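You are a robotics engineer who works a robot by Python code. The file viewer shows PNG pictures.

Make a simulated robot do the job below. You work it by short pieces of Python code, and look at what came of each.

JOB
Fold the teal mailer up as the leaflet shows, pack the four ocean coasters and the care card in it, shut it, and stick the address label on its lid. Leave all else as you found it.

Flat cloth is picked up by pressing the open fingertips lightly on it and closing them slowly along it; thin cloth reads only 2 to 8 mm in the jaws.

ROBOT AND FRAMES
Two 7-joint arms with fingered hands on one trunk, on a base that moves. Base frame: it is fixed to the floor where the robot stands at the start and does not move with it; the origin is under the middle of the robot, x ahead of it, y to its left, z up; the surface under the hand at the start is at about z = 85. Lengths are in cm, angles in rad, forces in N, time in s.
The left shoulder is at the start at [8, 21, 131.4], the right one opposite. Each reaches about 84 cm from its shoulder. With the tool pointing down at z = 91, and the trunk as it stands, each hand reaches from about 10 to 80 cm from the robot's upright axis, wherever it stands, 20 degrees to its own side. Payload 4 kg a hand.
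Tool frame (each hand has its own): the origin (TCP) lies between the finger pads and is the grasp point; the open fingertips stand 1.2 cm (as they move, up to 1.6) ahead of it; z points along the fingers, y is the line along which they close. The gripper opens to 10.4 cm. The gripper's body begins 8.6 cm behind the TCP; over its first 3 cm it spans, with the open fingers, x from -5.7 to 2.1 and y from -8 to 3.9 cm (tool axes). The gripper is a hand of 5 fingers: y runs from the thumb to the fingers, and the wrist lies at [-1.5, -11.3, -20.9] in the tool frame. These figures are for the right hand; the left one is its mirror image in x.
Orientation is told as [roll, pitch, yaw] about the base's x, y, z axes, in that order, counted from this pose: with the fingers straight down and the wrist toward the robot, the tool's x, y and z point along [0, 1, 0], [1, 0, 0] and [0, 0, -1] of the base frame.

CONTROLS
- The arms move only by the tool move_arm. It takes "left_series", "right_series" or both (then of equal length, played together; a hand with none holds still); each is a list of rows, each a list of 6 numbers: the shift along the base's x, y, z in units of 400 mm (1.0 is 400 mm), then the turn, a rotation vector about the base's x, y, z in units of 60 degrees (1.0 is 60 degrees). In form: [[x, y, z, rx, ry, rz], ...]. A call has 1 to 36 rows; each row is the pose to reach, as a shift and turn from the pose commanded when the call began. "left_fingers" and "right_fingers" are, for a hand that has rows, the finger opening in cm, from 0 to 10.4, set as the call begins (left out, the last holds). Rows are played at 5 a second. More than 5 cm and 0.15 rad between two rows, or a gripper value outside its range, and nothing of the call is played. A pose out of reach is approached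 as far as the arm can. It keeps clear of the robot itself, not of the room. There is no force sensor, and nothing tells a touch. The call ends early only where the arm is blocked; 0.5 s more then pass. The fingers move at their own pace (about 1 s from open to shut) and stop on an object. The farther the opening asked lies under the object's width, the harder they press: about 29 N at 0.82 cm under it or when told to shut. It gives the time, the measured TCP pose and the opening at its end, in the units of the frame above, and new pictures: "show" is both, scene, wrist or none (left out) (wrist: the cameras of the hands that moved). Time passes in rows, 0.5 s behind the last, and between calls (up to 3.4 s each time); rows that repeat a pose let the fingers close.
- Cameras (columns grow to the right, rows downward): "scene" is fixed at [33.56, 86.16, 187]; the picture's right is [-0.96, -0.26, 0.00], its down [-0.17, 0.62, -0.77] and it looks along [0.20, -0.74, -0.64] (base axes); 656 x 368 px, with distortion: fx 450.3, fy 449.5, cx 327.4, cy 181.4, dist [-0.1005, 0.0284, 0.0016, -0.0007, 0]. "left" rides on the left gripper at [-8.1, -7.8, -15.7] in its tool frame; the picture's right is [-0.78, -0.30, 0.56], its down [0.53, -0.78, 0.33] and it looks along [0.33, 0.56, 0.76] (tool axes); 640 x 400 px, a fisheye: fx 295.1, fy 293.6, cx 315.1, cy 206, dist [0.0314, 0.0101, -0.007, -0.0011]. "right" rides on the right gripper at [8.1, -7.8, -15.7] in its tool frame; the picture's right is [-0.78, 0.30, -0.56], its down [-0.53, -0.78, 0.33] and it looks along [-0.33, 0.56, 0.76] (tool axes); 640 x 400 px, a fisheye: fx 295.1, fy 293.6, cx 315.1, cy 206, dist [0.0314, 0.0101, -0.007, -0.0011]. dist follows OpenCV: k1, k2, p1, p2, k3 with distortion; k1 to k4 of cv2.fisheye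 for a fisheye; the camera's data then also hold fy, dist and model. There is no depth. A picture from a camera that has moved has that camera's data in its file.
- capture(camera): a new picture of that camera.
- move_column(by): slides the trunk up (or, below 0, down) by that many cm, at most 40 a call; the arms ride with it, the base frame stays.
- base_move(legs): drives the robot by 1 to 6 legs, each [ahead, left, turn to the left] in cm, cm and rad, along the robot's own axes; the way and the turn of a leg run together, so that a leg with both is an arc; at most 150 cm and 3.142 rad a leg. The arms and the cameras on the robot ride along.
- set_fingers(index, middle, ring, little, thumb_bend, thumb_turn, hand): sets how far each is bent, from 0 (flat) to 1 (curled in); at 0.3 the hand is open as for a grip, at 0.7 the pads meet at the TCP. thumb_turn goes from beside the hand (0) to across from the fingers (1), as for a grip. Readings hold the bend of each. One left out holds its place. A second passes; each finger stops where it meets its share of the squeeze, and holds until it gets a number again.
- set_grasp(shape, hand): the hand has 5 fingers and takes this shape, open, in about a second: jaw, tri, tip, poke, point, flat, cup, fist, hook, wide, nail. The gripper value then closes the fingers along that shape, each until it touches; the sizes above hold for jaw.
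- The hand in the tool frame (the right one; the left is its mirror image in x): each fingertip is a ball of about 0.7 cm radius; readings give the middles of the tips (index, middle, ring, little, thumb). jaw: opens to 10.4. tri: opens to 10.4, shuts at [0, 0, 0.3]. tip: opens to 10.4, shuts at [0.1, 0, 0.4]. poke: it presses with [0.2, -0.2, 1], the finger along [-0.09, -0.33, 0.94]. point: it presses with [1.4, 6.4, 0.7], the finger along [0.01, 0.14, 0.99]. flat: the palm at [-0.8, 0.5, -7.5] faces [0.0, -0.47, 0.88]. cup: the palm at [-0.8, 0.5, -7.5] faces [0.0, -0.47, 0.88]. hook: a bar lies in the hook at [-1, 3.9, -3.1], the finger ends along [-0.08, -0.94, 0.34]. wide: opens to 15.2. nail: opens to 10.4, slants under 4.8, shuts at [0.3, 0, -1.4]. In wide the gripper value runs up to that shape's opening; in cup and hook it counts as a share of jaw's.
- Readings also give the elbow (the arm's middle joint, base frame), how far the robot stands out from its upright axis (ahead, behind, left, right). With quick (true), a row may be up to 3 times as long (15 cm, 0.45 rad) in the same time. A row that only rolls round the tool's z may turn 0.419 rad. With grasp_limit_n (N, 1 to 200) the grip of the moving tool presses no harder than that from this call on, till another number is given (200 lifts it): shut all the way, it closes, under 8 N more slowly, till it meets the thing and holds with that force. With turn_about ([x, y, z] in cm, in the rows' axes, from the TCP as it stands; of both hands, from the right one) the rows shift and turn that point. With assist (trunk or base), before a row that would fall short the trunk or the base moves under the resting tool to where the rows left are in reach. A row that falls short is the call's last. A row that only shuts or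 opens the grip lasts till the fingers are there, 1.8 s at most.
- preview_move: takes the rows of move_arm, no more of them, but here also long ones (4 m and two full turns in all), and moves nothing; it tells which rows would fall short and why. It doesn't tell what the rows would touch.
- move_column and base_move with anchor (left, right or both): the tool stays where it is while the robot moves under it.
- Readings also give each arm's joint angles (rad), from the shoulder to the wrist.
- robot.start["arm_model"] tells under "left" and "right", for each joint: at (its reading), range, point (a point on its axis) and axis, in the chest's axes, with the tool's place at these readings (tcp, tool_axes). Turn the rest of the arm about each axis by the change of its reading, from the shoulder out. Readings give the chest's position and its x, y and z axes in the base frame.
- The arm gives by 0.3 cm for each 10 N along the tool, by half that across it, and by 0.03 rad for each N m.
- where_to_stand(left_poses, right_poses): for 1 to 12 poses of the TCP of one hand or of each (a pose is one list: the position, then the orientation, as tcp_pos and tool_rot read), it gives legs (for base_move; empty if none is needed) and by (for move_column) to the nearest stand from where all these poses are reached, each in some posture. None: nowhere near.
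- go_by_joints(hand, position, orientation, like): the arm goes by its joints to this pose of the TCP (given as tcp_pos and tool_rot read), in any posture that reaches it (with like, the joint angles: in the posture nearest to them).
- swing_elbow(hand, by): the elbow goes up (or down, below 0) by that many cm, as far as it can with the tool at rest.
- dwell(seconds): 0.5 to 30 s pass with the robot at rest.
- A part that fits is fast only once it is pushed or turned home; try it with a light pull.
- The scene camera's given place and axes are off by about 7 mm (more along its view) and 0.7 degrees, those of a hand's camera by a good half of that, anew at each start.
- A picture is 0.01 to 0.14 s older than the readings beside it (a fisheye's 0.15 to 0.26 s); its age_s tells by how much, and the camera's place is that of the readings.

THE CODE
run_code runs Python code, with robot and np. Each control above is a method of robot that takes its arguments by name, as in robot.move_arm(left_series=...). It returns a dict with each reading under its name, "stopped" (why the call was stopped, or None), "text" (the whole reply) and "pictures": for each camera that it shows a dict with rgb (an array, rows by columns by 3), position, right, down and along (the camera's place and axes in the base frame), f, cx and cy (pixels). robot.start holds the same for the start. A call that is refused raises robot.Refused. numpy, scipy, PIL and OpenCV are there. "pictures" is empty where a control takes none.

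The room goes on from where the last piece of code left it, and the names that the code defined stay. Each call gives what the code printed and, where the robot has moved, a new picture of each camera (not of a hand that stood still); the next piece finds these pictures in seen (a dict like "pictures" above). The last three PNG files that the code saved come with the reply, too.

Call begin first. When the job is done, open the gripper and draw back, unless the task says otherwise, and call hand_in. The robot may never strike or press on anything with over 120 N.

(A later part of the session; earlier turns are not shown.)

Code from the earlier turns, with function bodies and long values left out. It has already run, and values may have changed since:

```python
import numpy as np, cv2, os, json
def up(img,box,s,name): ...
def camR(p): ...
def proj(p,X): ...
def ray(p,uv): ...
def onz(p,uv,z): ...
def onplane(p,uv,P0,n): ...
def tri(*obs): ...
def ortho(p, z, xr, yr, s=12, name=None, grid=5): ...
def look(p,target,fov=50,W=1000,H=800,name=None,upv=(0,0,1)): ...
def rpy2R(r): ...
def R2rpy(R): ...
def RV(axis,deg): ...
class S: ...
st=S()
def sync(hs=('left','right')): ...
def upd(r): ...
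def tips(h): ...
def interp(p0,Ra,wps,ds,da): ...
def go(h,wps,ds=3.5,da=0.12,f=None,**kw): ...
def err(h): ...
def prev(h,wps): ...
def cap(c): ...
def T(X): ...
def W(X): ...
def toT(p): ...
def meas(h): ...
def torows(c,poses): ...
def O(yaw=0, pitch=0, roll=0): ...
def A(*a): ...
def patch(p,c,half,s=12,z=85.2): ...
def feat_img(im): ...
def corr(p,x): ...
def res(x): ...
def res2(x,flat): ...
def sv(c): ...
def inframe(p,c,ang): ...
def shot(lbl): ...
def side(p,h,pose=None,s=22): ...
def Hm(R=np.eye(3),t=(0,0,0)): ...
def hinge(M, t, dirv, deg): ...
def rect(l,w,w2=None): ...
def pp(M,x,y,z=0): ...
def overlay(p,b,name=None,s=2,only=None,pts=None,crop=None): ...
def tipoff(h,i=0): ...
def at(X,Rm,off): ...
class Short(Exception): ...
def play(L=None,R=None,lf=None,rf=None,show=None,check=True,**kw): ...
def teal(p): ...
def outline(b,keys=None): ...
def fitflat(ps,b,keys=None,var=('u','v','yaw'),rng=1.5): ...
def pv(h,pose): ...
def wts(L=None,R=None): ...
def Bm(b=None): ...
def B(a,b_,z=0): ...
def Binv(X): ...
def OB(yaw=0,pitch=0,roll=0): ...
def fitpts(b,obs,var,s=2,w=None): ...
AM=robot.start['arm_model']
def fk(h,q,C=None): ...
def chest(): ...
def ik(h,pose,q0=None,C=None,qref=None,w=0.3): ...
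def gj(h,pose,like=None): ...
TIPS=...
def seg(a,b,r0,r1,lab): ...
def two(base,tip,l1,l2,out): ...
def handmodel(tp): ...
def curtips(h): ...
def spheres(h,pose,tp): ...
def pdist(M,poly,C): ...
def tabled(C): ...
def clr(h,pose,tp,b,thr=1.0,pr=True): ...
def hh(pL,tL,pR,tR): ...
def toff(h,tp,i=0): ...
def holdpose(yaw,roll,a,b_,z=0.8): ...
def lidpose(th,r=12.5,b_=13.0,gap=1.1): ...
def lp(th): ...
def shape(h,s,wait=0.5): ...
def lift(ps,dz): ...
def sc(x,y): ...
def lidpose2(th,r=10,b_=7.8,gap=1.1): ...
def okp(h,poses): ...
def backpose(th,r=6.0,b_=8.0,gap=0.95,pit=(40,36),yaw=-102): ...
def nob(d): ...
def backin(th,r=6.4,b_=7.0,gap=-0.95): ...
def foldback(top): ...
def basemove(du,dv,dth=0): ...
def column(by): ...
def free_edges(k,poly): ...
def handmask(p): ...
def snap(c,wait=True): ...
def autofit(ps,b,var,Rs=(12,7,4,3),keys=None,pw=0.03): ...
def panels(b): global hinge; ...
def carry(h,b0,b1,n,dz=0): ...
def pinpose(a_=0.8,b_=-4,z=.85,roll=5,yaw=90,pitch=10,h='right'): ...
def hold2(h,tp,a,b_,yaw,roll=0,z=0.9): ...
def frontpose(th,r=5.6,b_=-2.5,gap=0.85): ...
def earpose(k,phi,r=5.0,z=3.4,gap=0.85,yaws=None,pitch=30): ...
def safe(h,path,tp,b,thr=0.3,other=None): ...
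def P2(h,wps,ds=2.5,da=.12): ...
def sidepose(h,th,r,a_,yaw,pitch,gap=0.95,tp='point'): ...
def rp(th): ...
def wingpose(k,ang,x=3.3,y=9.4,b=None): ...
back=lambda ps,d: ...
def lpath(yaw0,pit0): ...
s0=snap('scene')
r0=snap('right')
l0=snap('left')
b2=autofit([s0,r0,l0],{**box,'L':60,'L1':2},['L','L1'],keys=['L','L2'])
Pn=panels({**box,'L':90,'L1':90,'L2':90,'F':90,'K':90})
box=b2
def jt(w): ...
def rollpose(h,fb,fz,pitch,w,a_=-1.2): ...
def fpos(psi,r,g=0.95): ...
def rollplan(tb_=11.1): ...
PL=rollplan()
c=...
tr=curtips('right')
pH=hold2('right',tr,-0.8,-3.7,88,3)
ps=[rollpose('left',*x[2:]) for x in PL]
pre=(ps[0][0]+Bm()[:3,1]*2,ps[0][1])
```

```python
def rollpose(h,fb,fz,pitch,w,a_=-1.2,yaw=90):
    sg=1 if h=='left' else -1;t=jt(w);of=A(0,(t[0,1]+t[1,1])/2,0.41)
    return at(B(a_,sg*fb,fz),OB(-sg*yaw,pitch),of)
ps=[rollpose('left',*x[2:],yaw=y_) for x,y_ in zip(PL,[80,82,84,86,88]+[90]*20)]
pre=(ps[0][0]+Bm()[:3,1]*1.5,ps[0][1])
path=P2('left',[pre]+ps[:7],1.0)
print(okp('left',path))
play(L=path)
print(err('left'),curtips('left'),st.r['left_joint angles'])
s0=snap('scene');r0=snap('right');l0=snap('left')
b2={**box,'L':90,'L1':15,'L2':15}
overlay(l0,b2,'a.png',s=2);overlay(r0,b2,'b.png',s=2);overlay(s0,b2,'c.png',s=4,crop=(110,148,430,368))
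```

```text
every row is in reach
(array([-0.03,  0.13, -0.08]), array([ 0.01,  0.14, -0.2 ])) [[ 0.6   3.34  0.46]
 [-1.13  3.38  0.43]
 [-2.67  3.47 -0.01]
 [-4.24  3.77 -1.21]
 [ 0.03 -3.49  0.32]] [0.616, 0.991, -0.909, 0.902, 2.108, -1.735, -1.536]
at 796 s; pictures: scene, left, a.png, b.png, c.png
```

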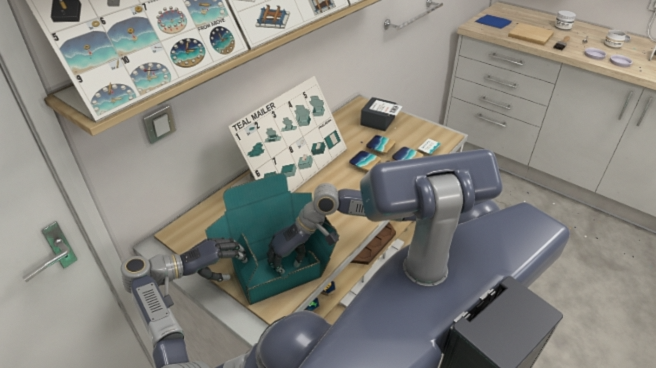

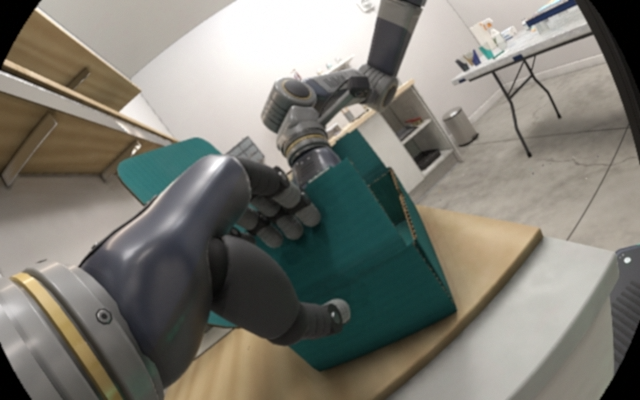

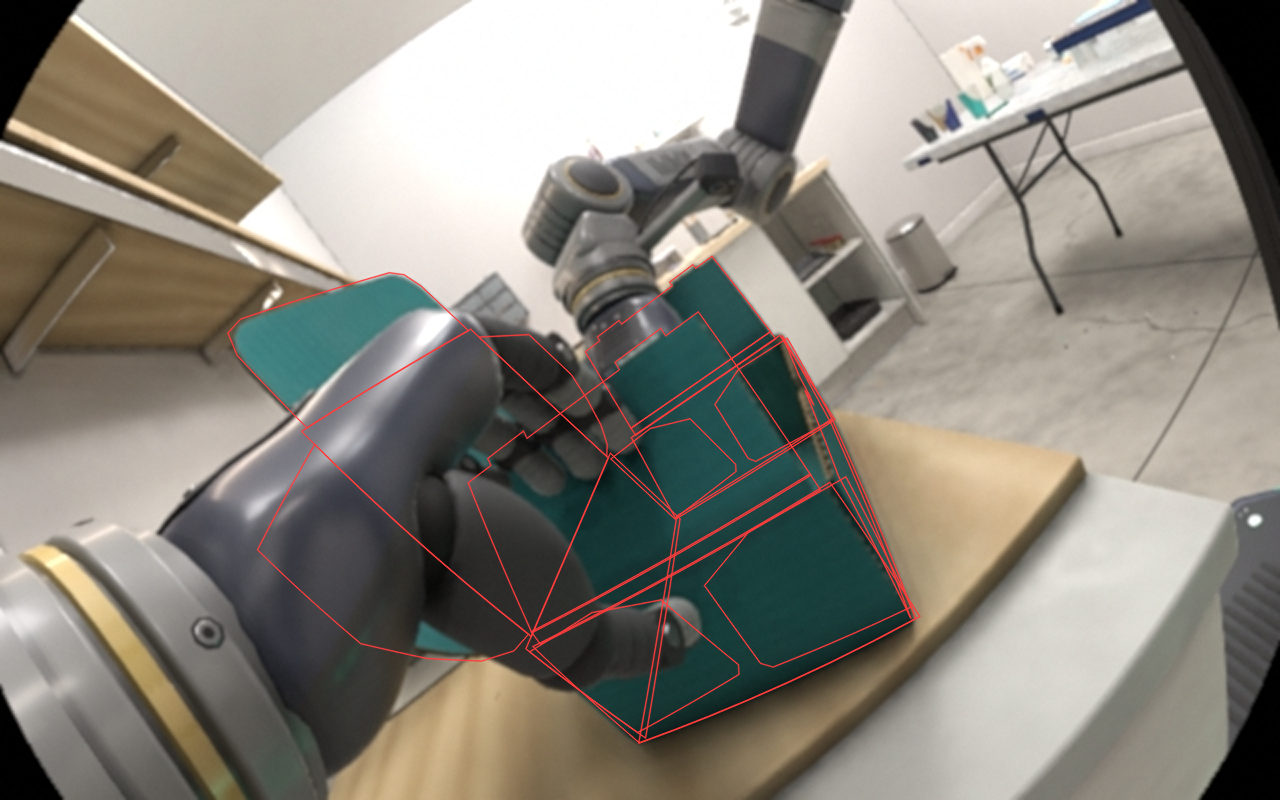

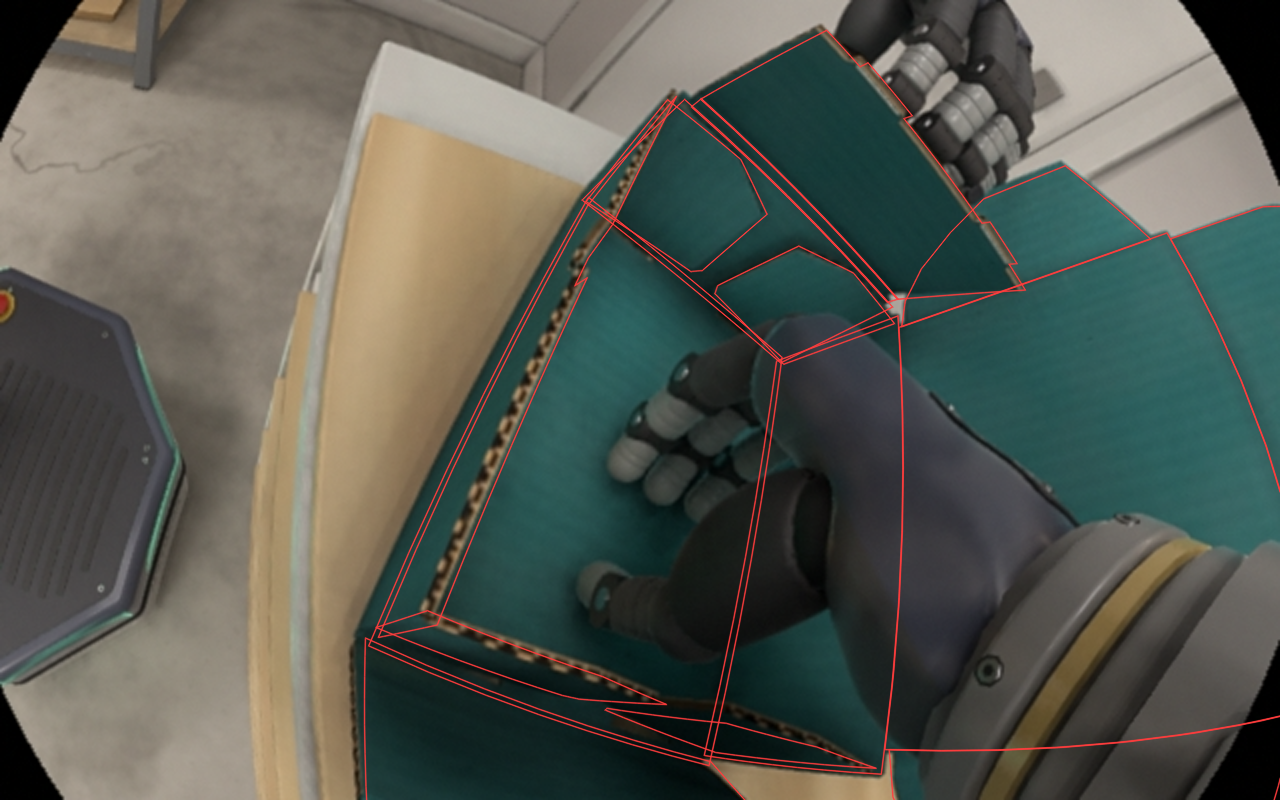

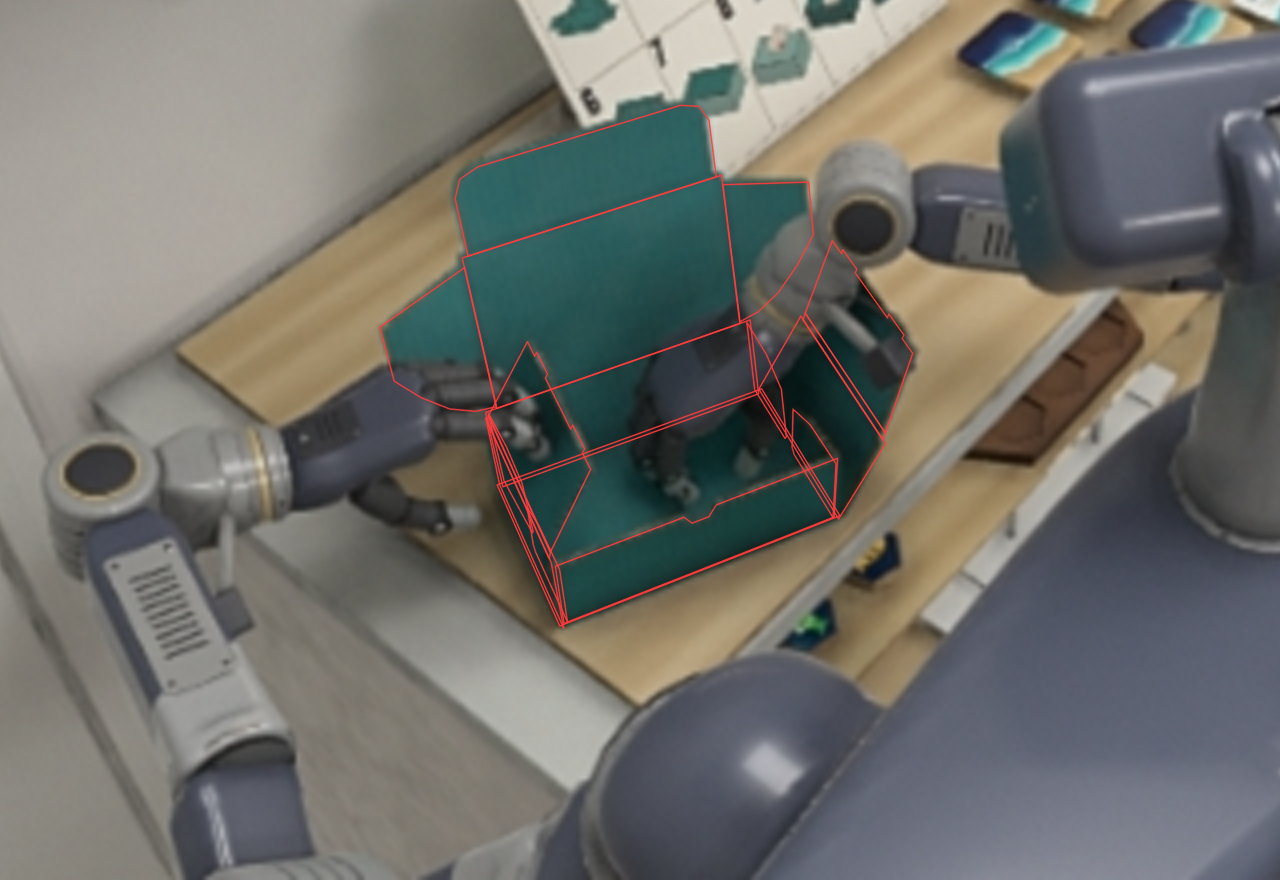

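```python
play(L=P2('left',ps[7:10],0.8))
play(L=P2('left',ps[10:12],0.8),lf=5.1)
print(err('left'),curtips('left'),st.r['left_gripper_width'])
s0=snap('scene');r0=snap('right');l0=snap('left')
b2={**box,'L':90,'L1':52,'L2':52}
overlay(l0,b2,'a.png',s=2);overlay(r0,b2,'b.png',s=2);overlay(s0,b2,'c.png',s=4,crop=(110,148,430,368))
```

```text
(array([-0.02,  0.02, -0.13]), array([-0.4 , -0.05, -0.19])) [[ 0.56  3.3   0.4 ]
 [-1.13  3.25  0.41]
 [-2.74  3.27  0.06]
 [-4.16  3.48 -1.26]
 [ 0.06 -3.42  0.38]] 5.13
at 800 s; pictures: scene, left, a.png, b.png, c.png
```

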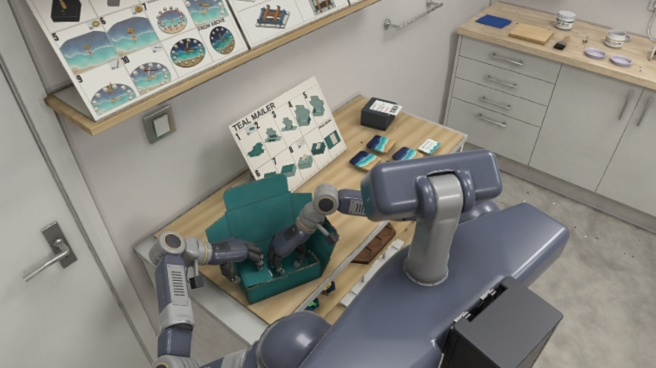

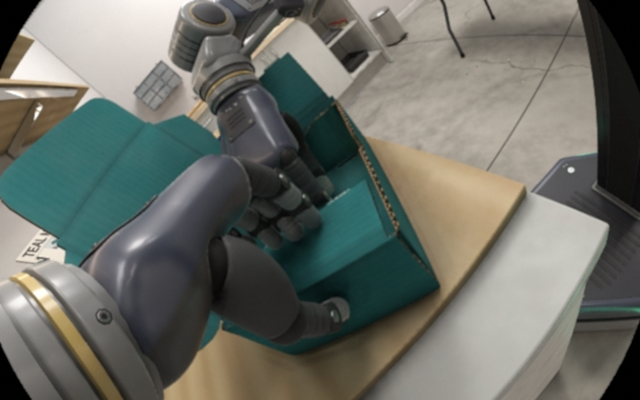

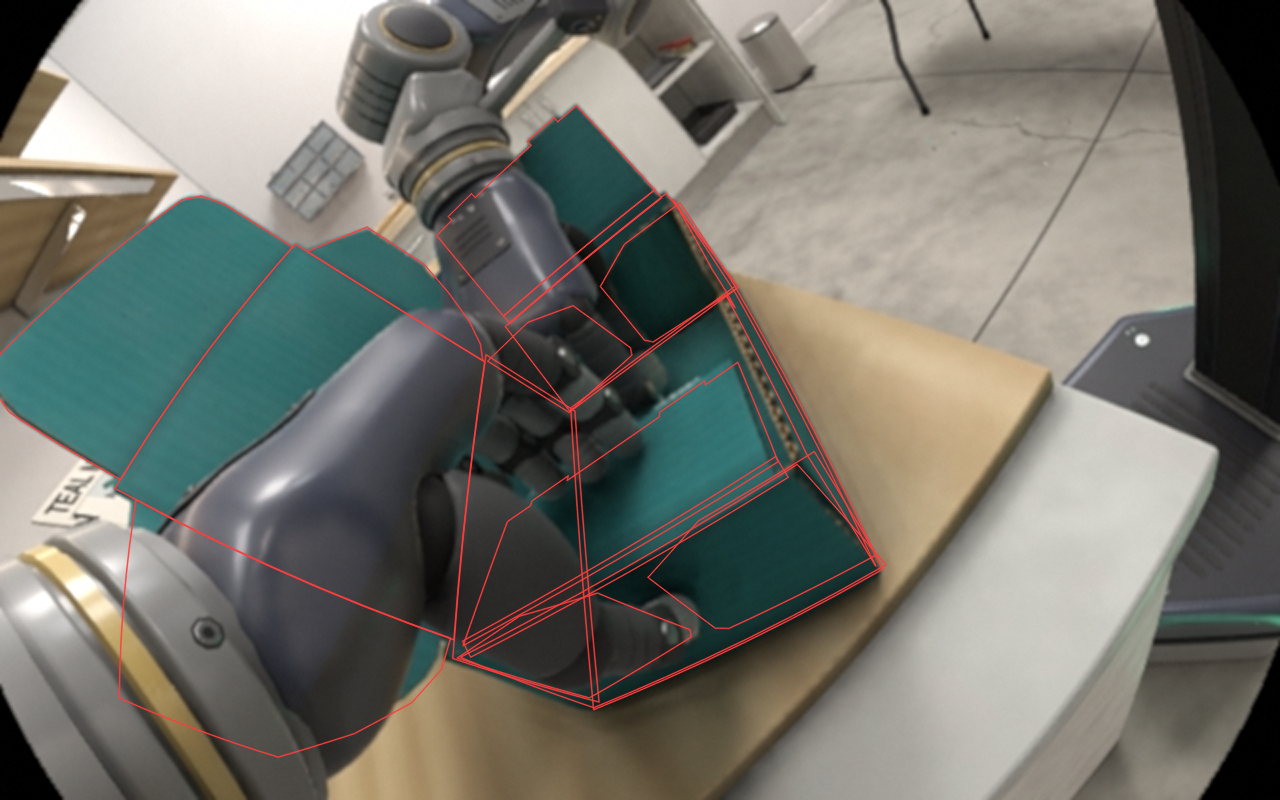

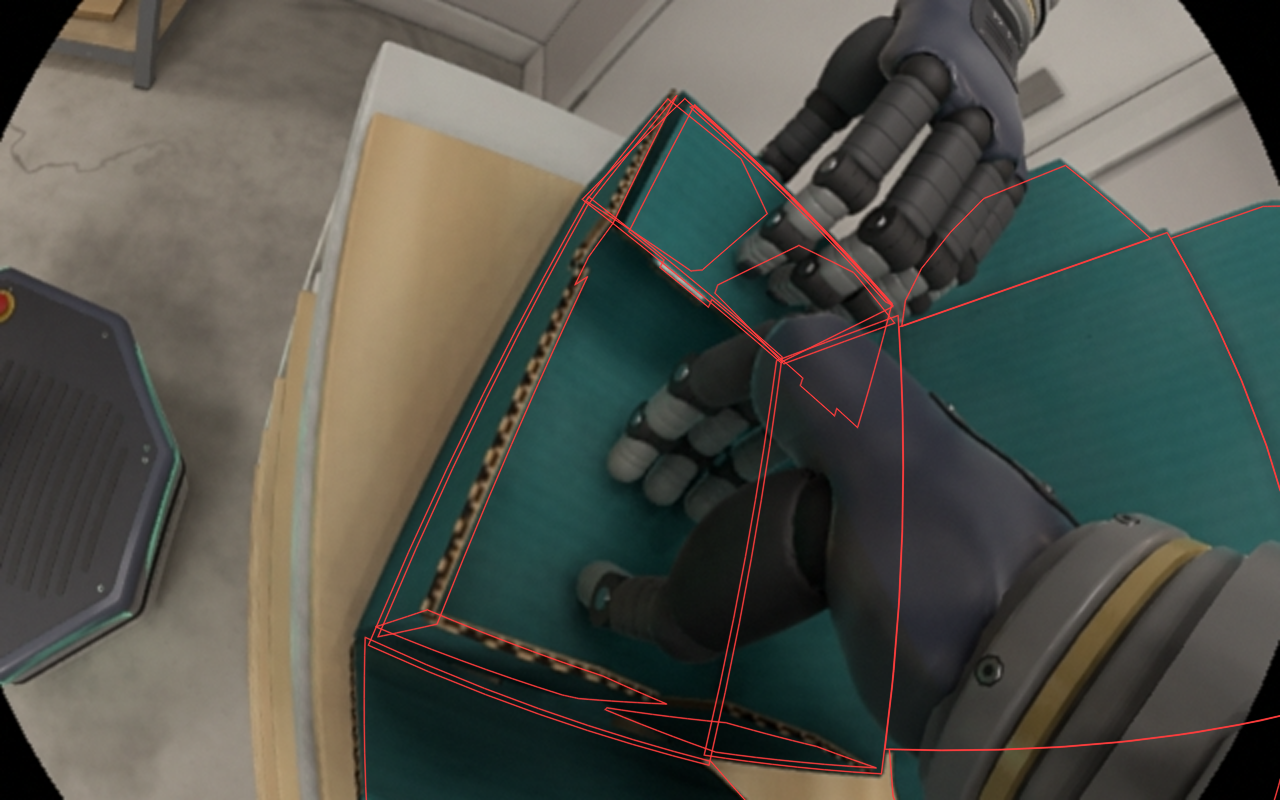

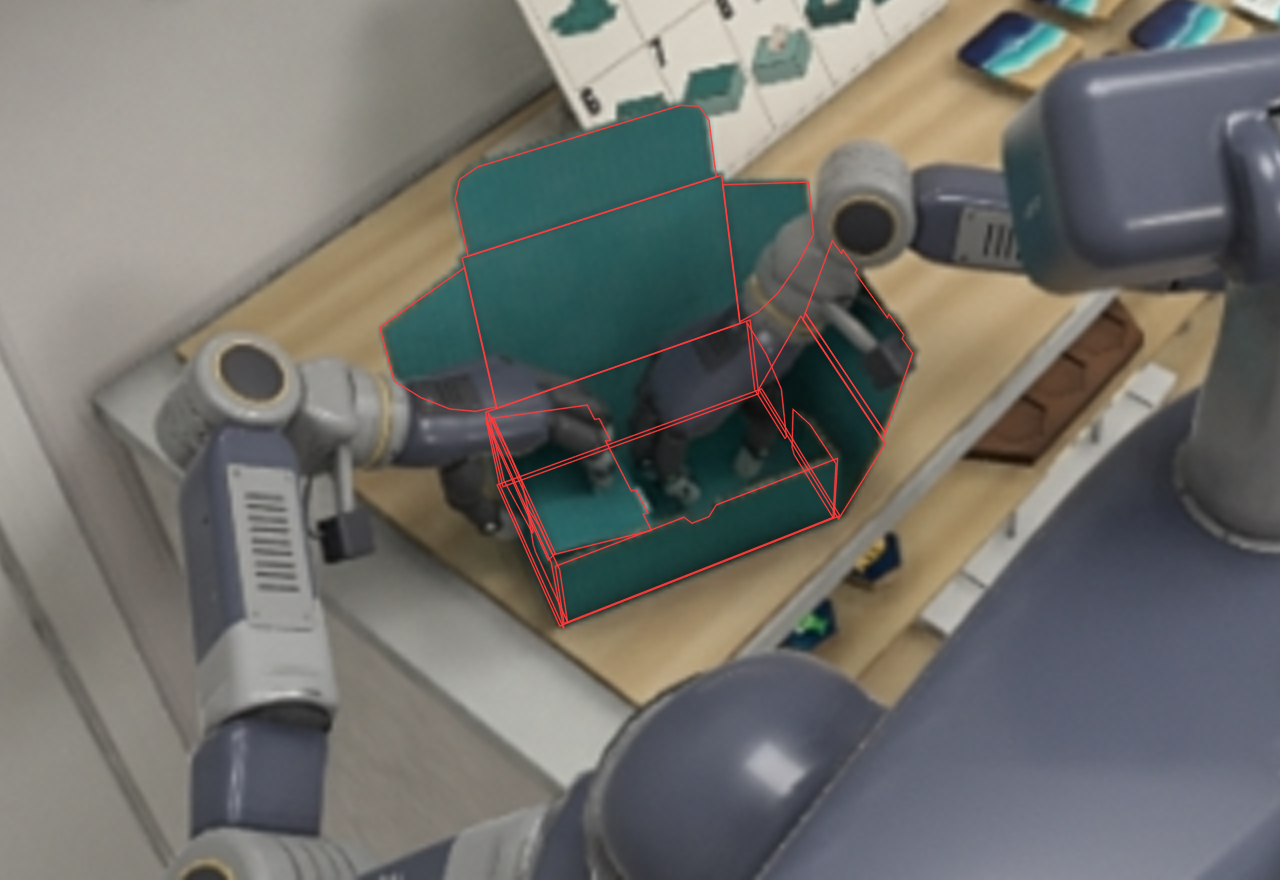

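```python
for i in range(13,18):
    play(L=P2('left',ps[i:i+1],0.6),lf=PL[i-1][5],grasp_limit_n=28)
    print(PL[i][1],err('left')[0],st.r['left_gripper_width'])
play(L=[st.cmd['left']],lf=PL[17][5])
print(curtips('left'),st.r['left_gripper_width'],err('right'))
s0=snap('scene');r0=snap('right');l0=snap('left')
b2={**box,'L':90,'L1':80,'L2':80}
overlay(l0,b2,'a.png',s=2);overlay(r0,b2,'b.png',s=2);overlay(s0,b2,'c.png',s=4,crop=(110,148,430,368))
```

```text
120 [ 0.08  0.13 -0.03] 4.94
130 [0.11 0.09 0.07] 4.65
140 [-0.04  0.12 -0.  ] 3.8
150 [ 0.09 -0.01  0.03] 3.58
160 [-0.1  -0.12 -0.  ] 3.33
[[ 0.57  1.8   0.3 ]
 [-1.2   2.03  0.33]
 [-2.67  2.13 -0.06]
 [-4.26  1.96 -1.21]
 [ 0.02 -1.54  0.2 ]] 2.62 (array([0.05, 0.12, 0.96]), array([-0.36,  0.23, -0.29]))
at 808 s; pictures: scene, left, a.png, b.png, c.png
```

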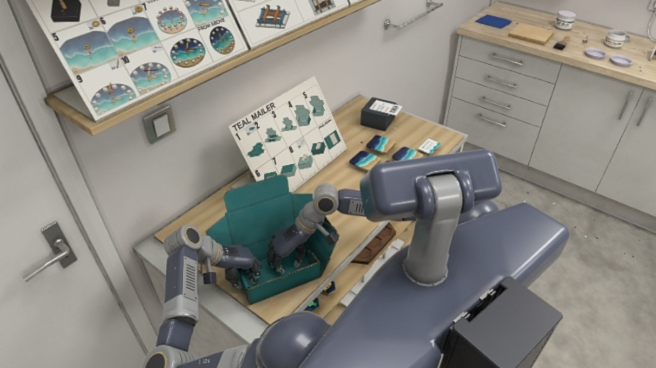

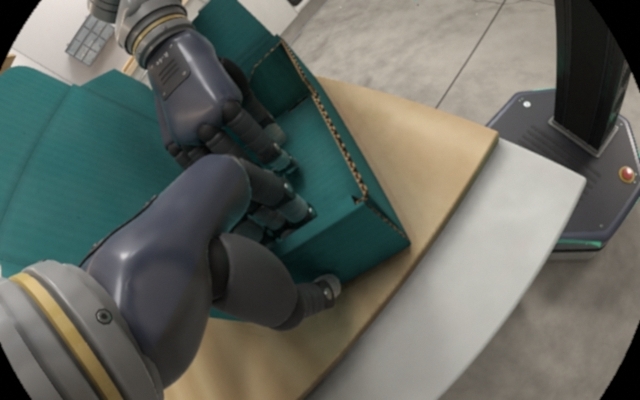

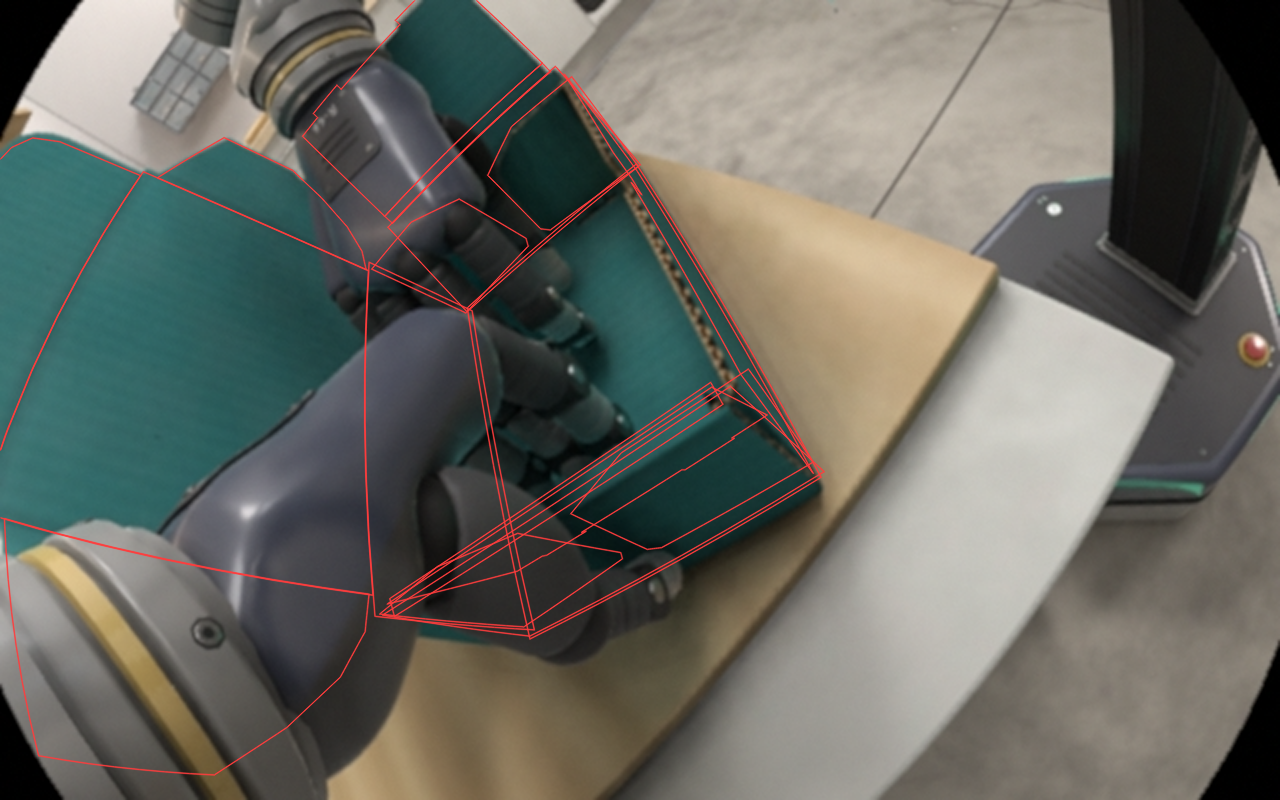

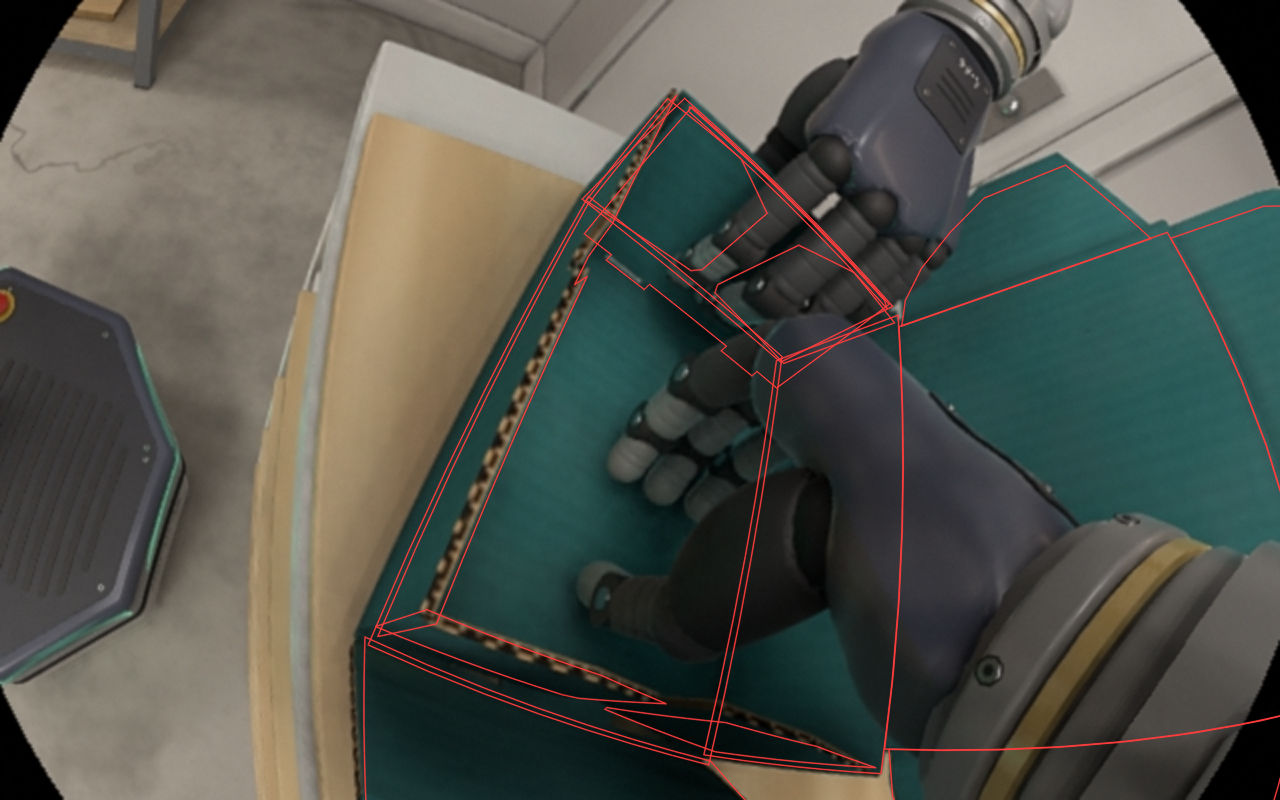

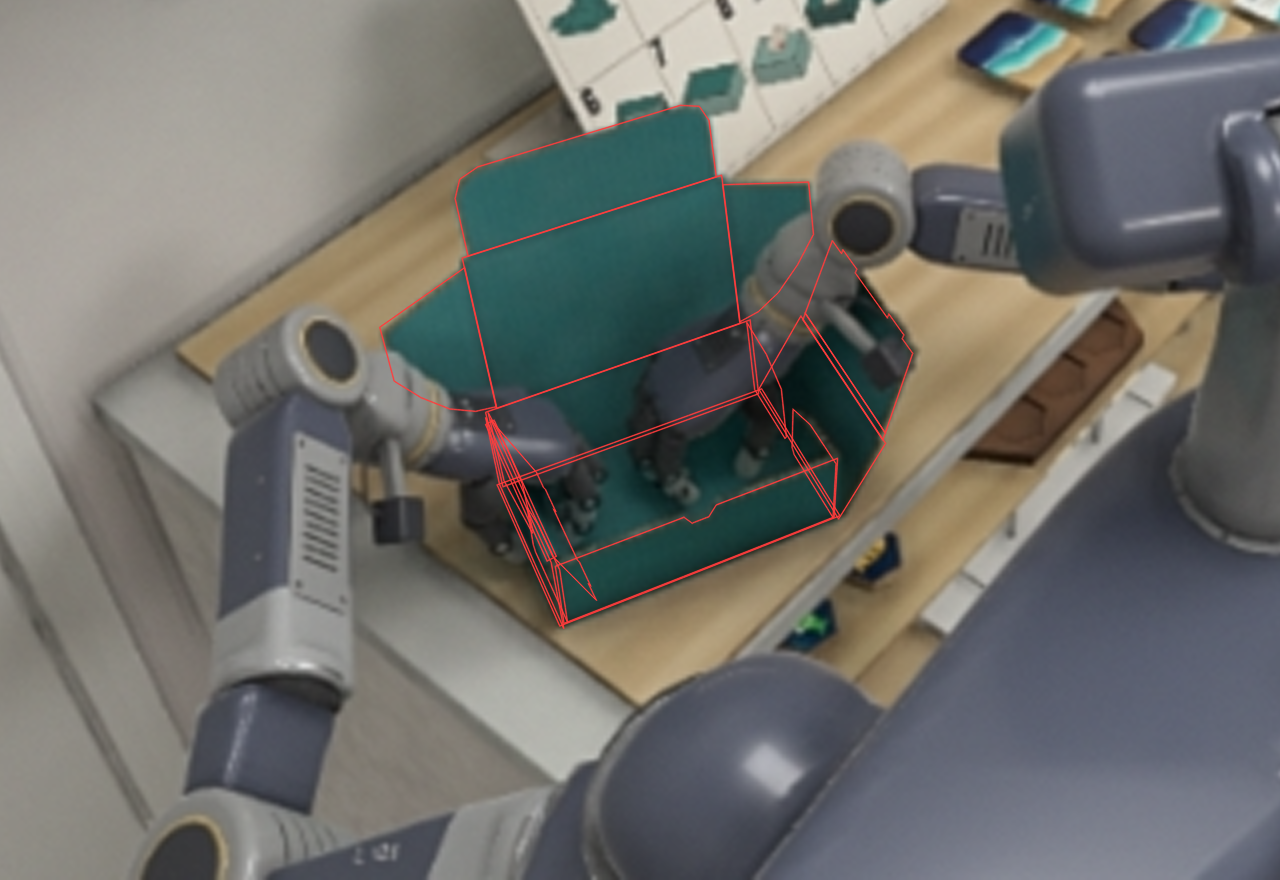

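```python
def tcpb(h): return Binv(meas(h)[0]).round(2)
print(tcpb('left'),[Binv(t).round(2) for t in tips('left')])
play(L=P2('left',ps[18:19],0.4),lf=1.9)
print(tcpb('left'),st.r['left_gripper_width'],[Binv(t).round(2) for t in tips('left')])
pf=(B(-1.2,10.05,2.1),OB(-90,0))
play(L=P2('left',[pf],0.4),lf=1.1)
print(tcpb('left'),st.r['left_gripper_width'],[Binv(t).round(2) for t in tips('left')])
play(L=[pf]*3,lf=0,grasp_limit_n=28)
print(tcpb('left'),st.r['left_gripper_width'],[Binv(t).round(2) for t in tips('left')],err('left'))
s0=snap('scene');r0=snap('right');l0=snap('left')
b2={**box,'L':90,'L1':90,'L2':90}
overlay(l0,b2,'a.png',s=2);overlay(r0,b2,'b.png',s=3,only=[],crop=(220,20,520,250))
```

```text
[-1.27  9.22  2.64] [array([-1.87,  7.25,  2.31]), array([-0.17,  7.14,  2.32]), array([1.47, 7.3 , 2.7 ]), array([3.04, 7.44, 3.89]), array([-1.27, 10.97,  2.27])]
[-1.22  9.42  2.61] 2.19 [array([-1.84,  7.61,  2.21]), array([-0.14,  7.65,  2.38]), array([1.61, 7.6 , 2.64]), array([3.07, 7.94, 3.85]), array([-1.22, 10.92,  2.44])]
[-1.31 10.22  2.31] 1.65 [array([-1.79,  8.93,  2.08]), array([-0.22,  8.99,  2.13]), array([1.37, 8.87, 2.47]), array([2.89, 8.68, 3.5 ]), array([-1.33, 10.83,  2.32])]
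[-1.32 10.16  2.36] 1.44 [array([-1.81,  8.87,  2.13]), array([-0.23,  8.93,  2.18]), array([1.4 , 8.85, 2.52]), array([2.9 , 8.76, 3.59]), array([-1.32, 10.8 ,  2.4 ])] (array([-0.06,  0.15,  0.26]), array([-0.23, -0.21, -0.03]))
at 812 s; pictures: scene, left, a.png, b.png
```

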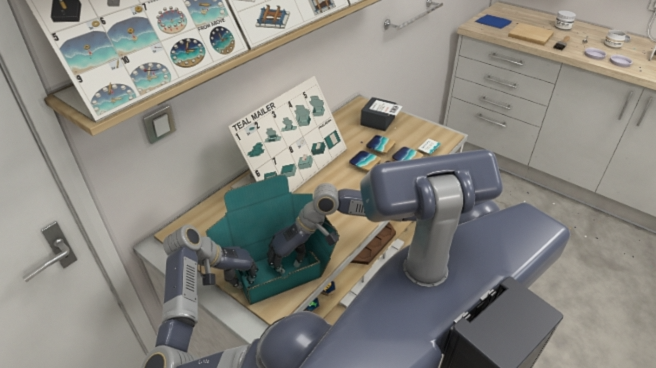

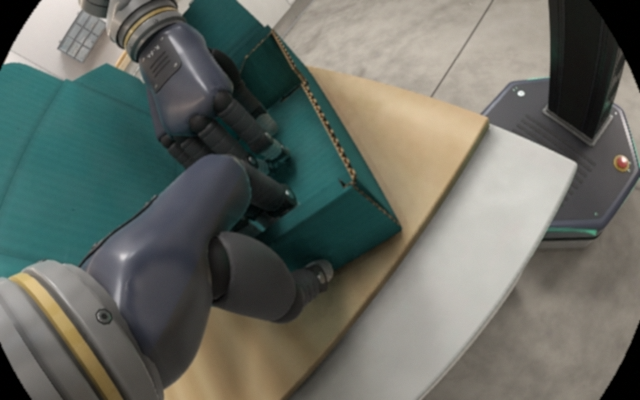

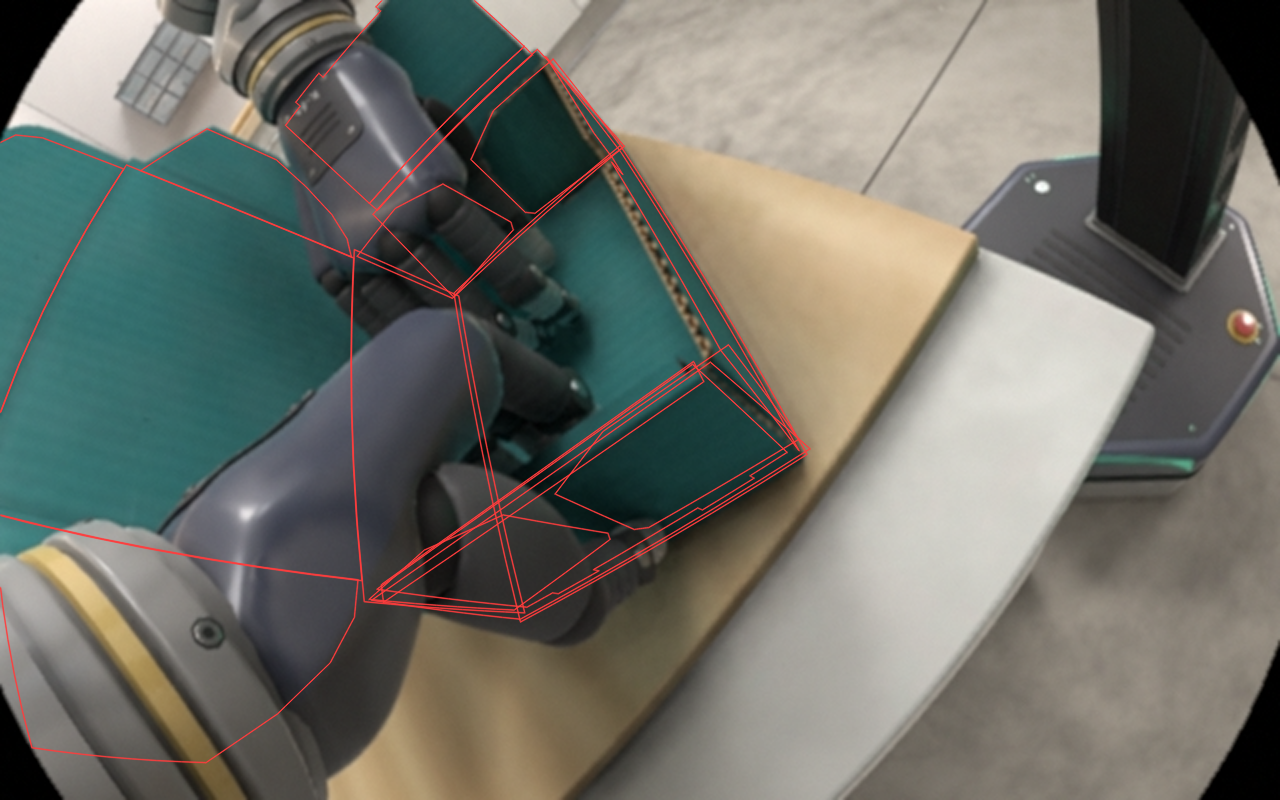

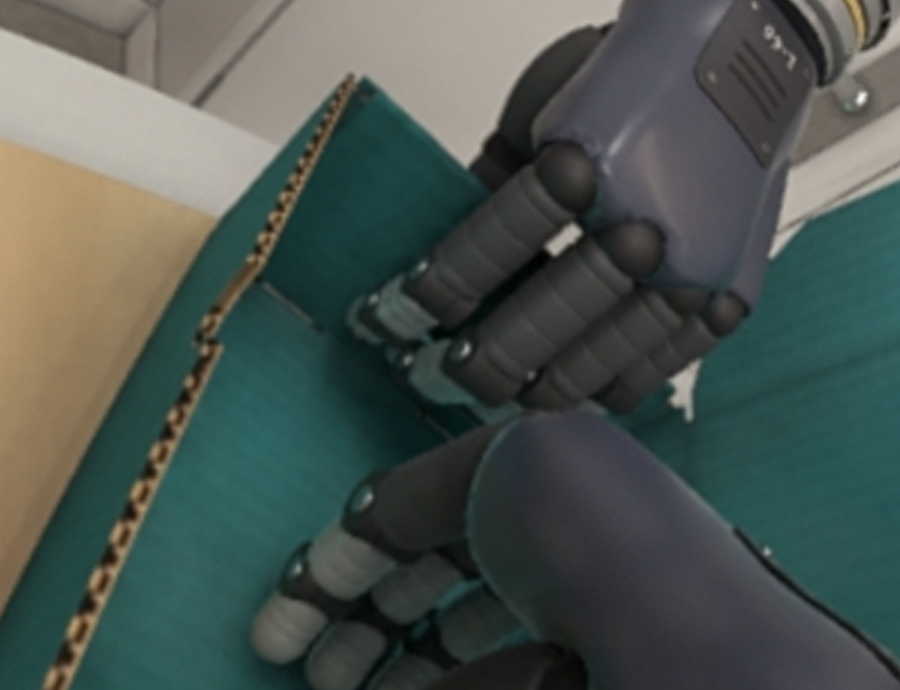

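```python
play(L=[pf]*3,lf=3.5)
print(tcpb('left'),st.r['left_gripper_width'],[Binv(t).round(2) for t in tips('left')],err('left'))
r0=snap('right');l0=snap('left')
overlay(l0,b2,'a.png',s=2,only=[]);overlay(r0,b2,'b.png',s=3,only=[],crop=(220,20,520,250))
```

```text
[-1.32  9.99  1.97] 3.6 [array([-1.94,  7.61,  1.46]), array([-0.23,  7.55,  1.57]), array([1.5 , 7.53, 2.02]), array([2.77, 7.24, 3.16]), array([-1.31, 12.66,  1.64])] (array([-0.14,  0.  , -0.13]), array([-0.17, -0.23, -0.03]))
at 815 s; pictures: scene, left, a.png, b.png
```

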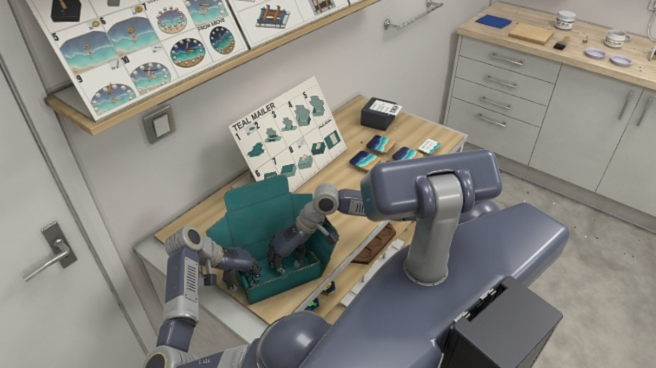

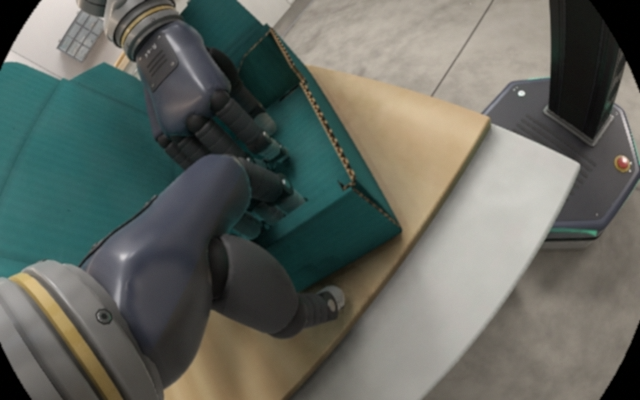

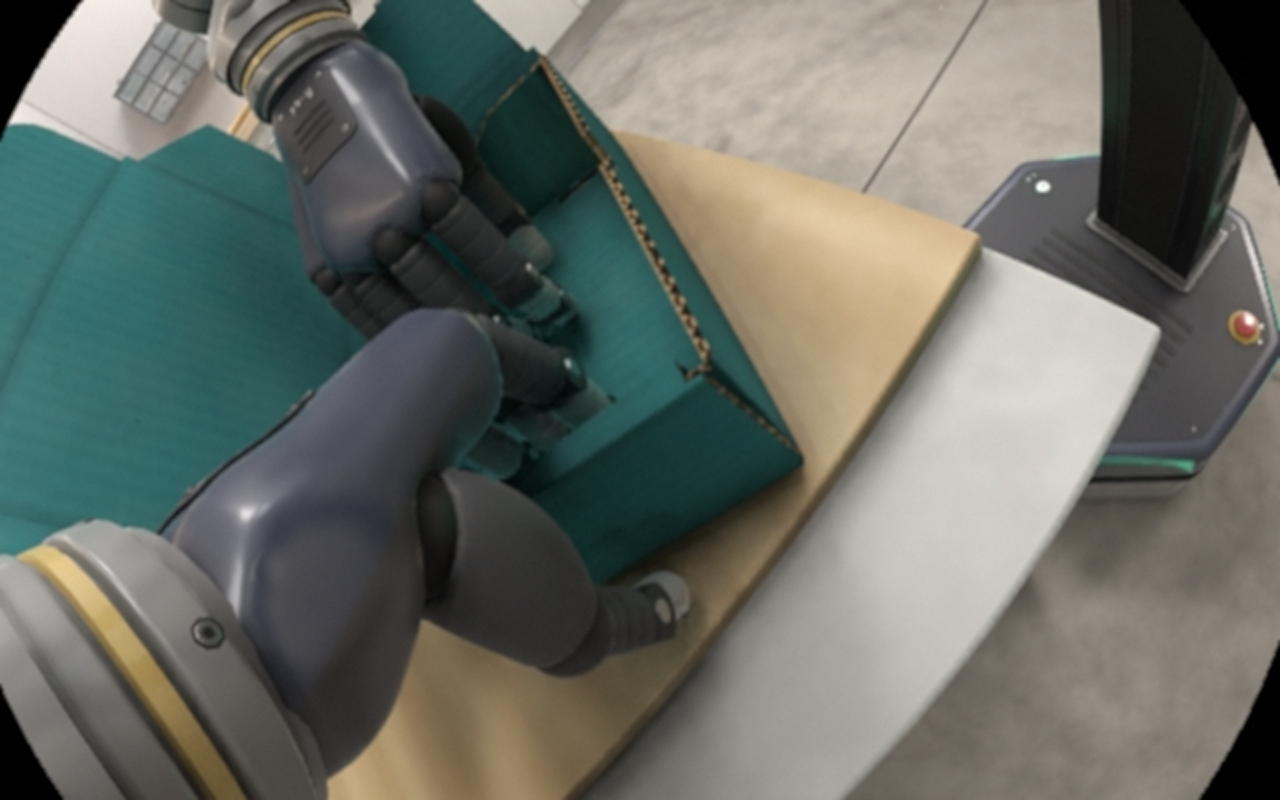

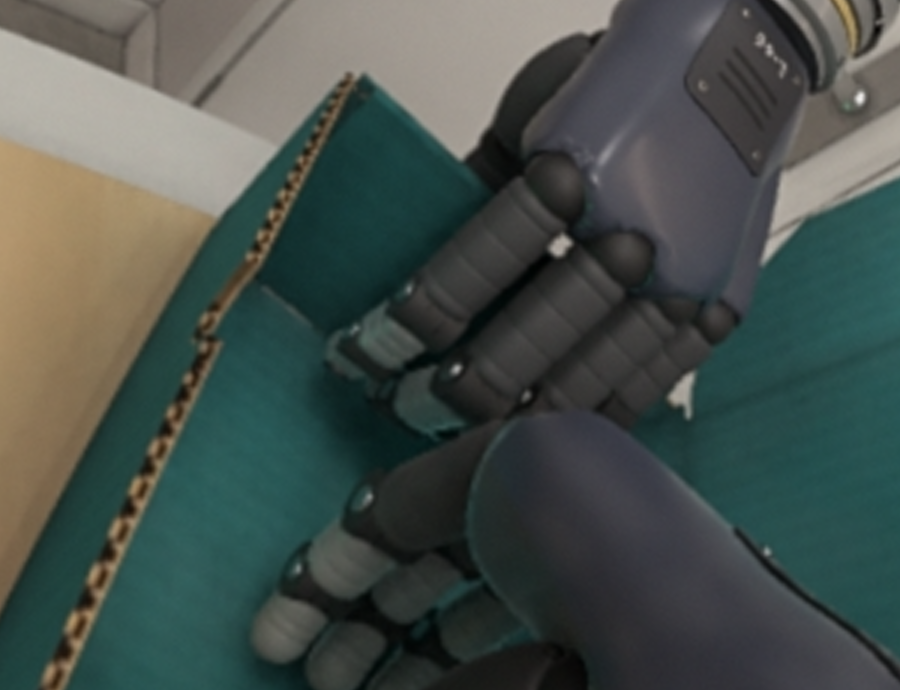

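```python
box.update(L=90,L1=90,L2=90,FL=90,KL=90)
tl=curtips('left')
go('left',[lift(pf,4),lift(pf,10),(B(-2,13,17),OB(-70,5))],ds=2)
go('right',[lift(pH,2),lift(pH,10),lift(pH,18)],ds=2.5)
s0=snap('scene');r0=snap('right');l0=snap('left')
b2=autofit([s0,r0,l0],box,['u','v','yaw','K','D','R','R1','WL','WR'])
overlay(l0,b2,'a.png',s=2);overlay(r0,b2,'b.png',s=2);overlay(s0,b2,'c.png',s=4,crop=(110,148,430,368))
```

```text
{'u': 58.78, 'v': 37.15, 'yaw': -26.21, 'K': 82.96, 'D': 1.1, 'R': 58.13, 'R1': 11.02, 'WL': 5.9, 'WR': 3.61} {'FL': 14, 'KL': 10, 'KR': 10, 'L': 23, 'L2': 25, 'R': 33, 'R2': 46, 'WR': 8, 'U': 31, 'FR': 12, 'F': 15} 0.47
at 822 s; pictures: scene, right, left, a.png, b.png, c.png
```

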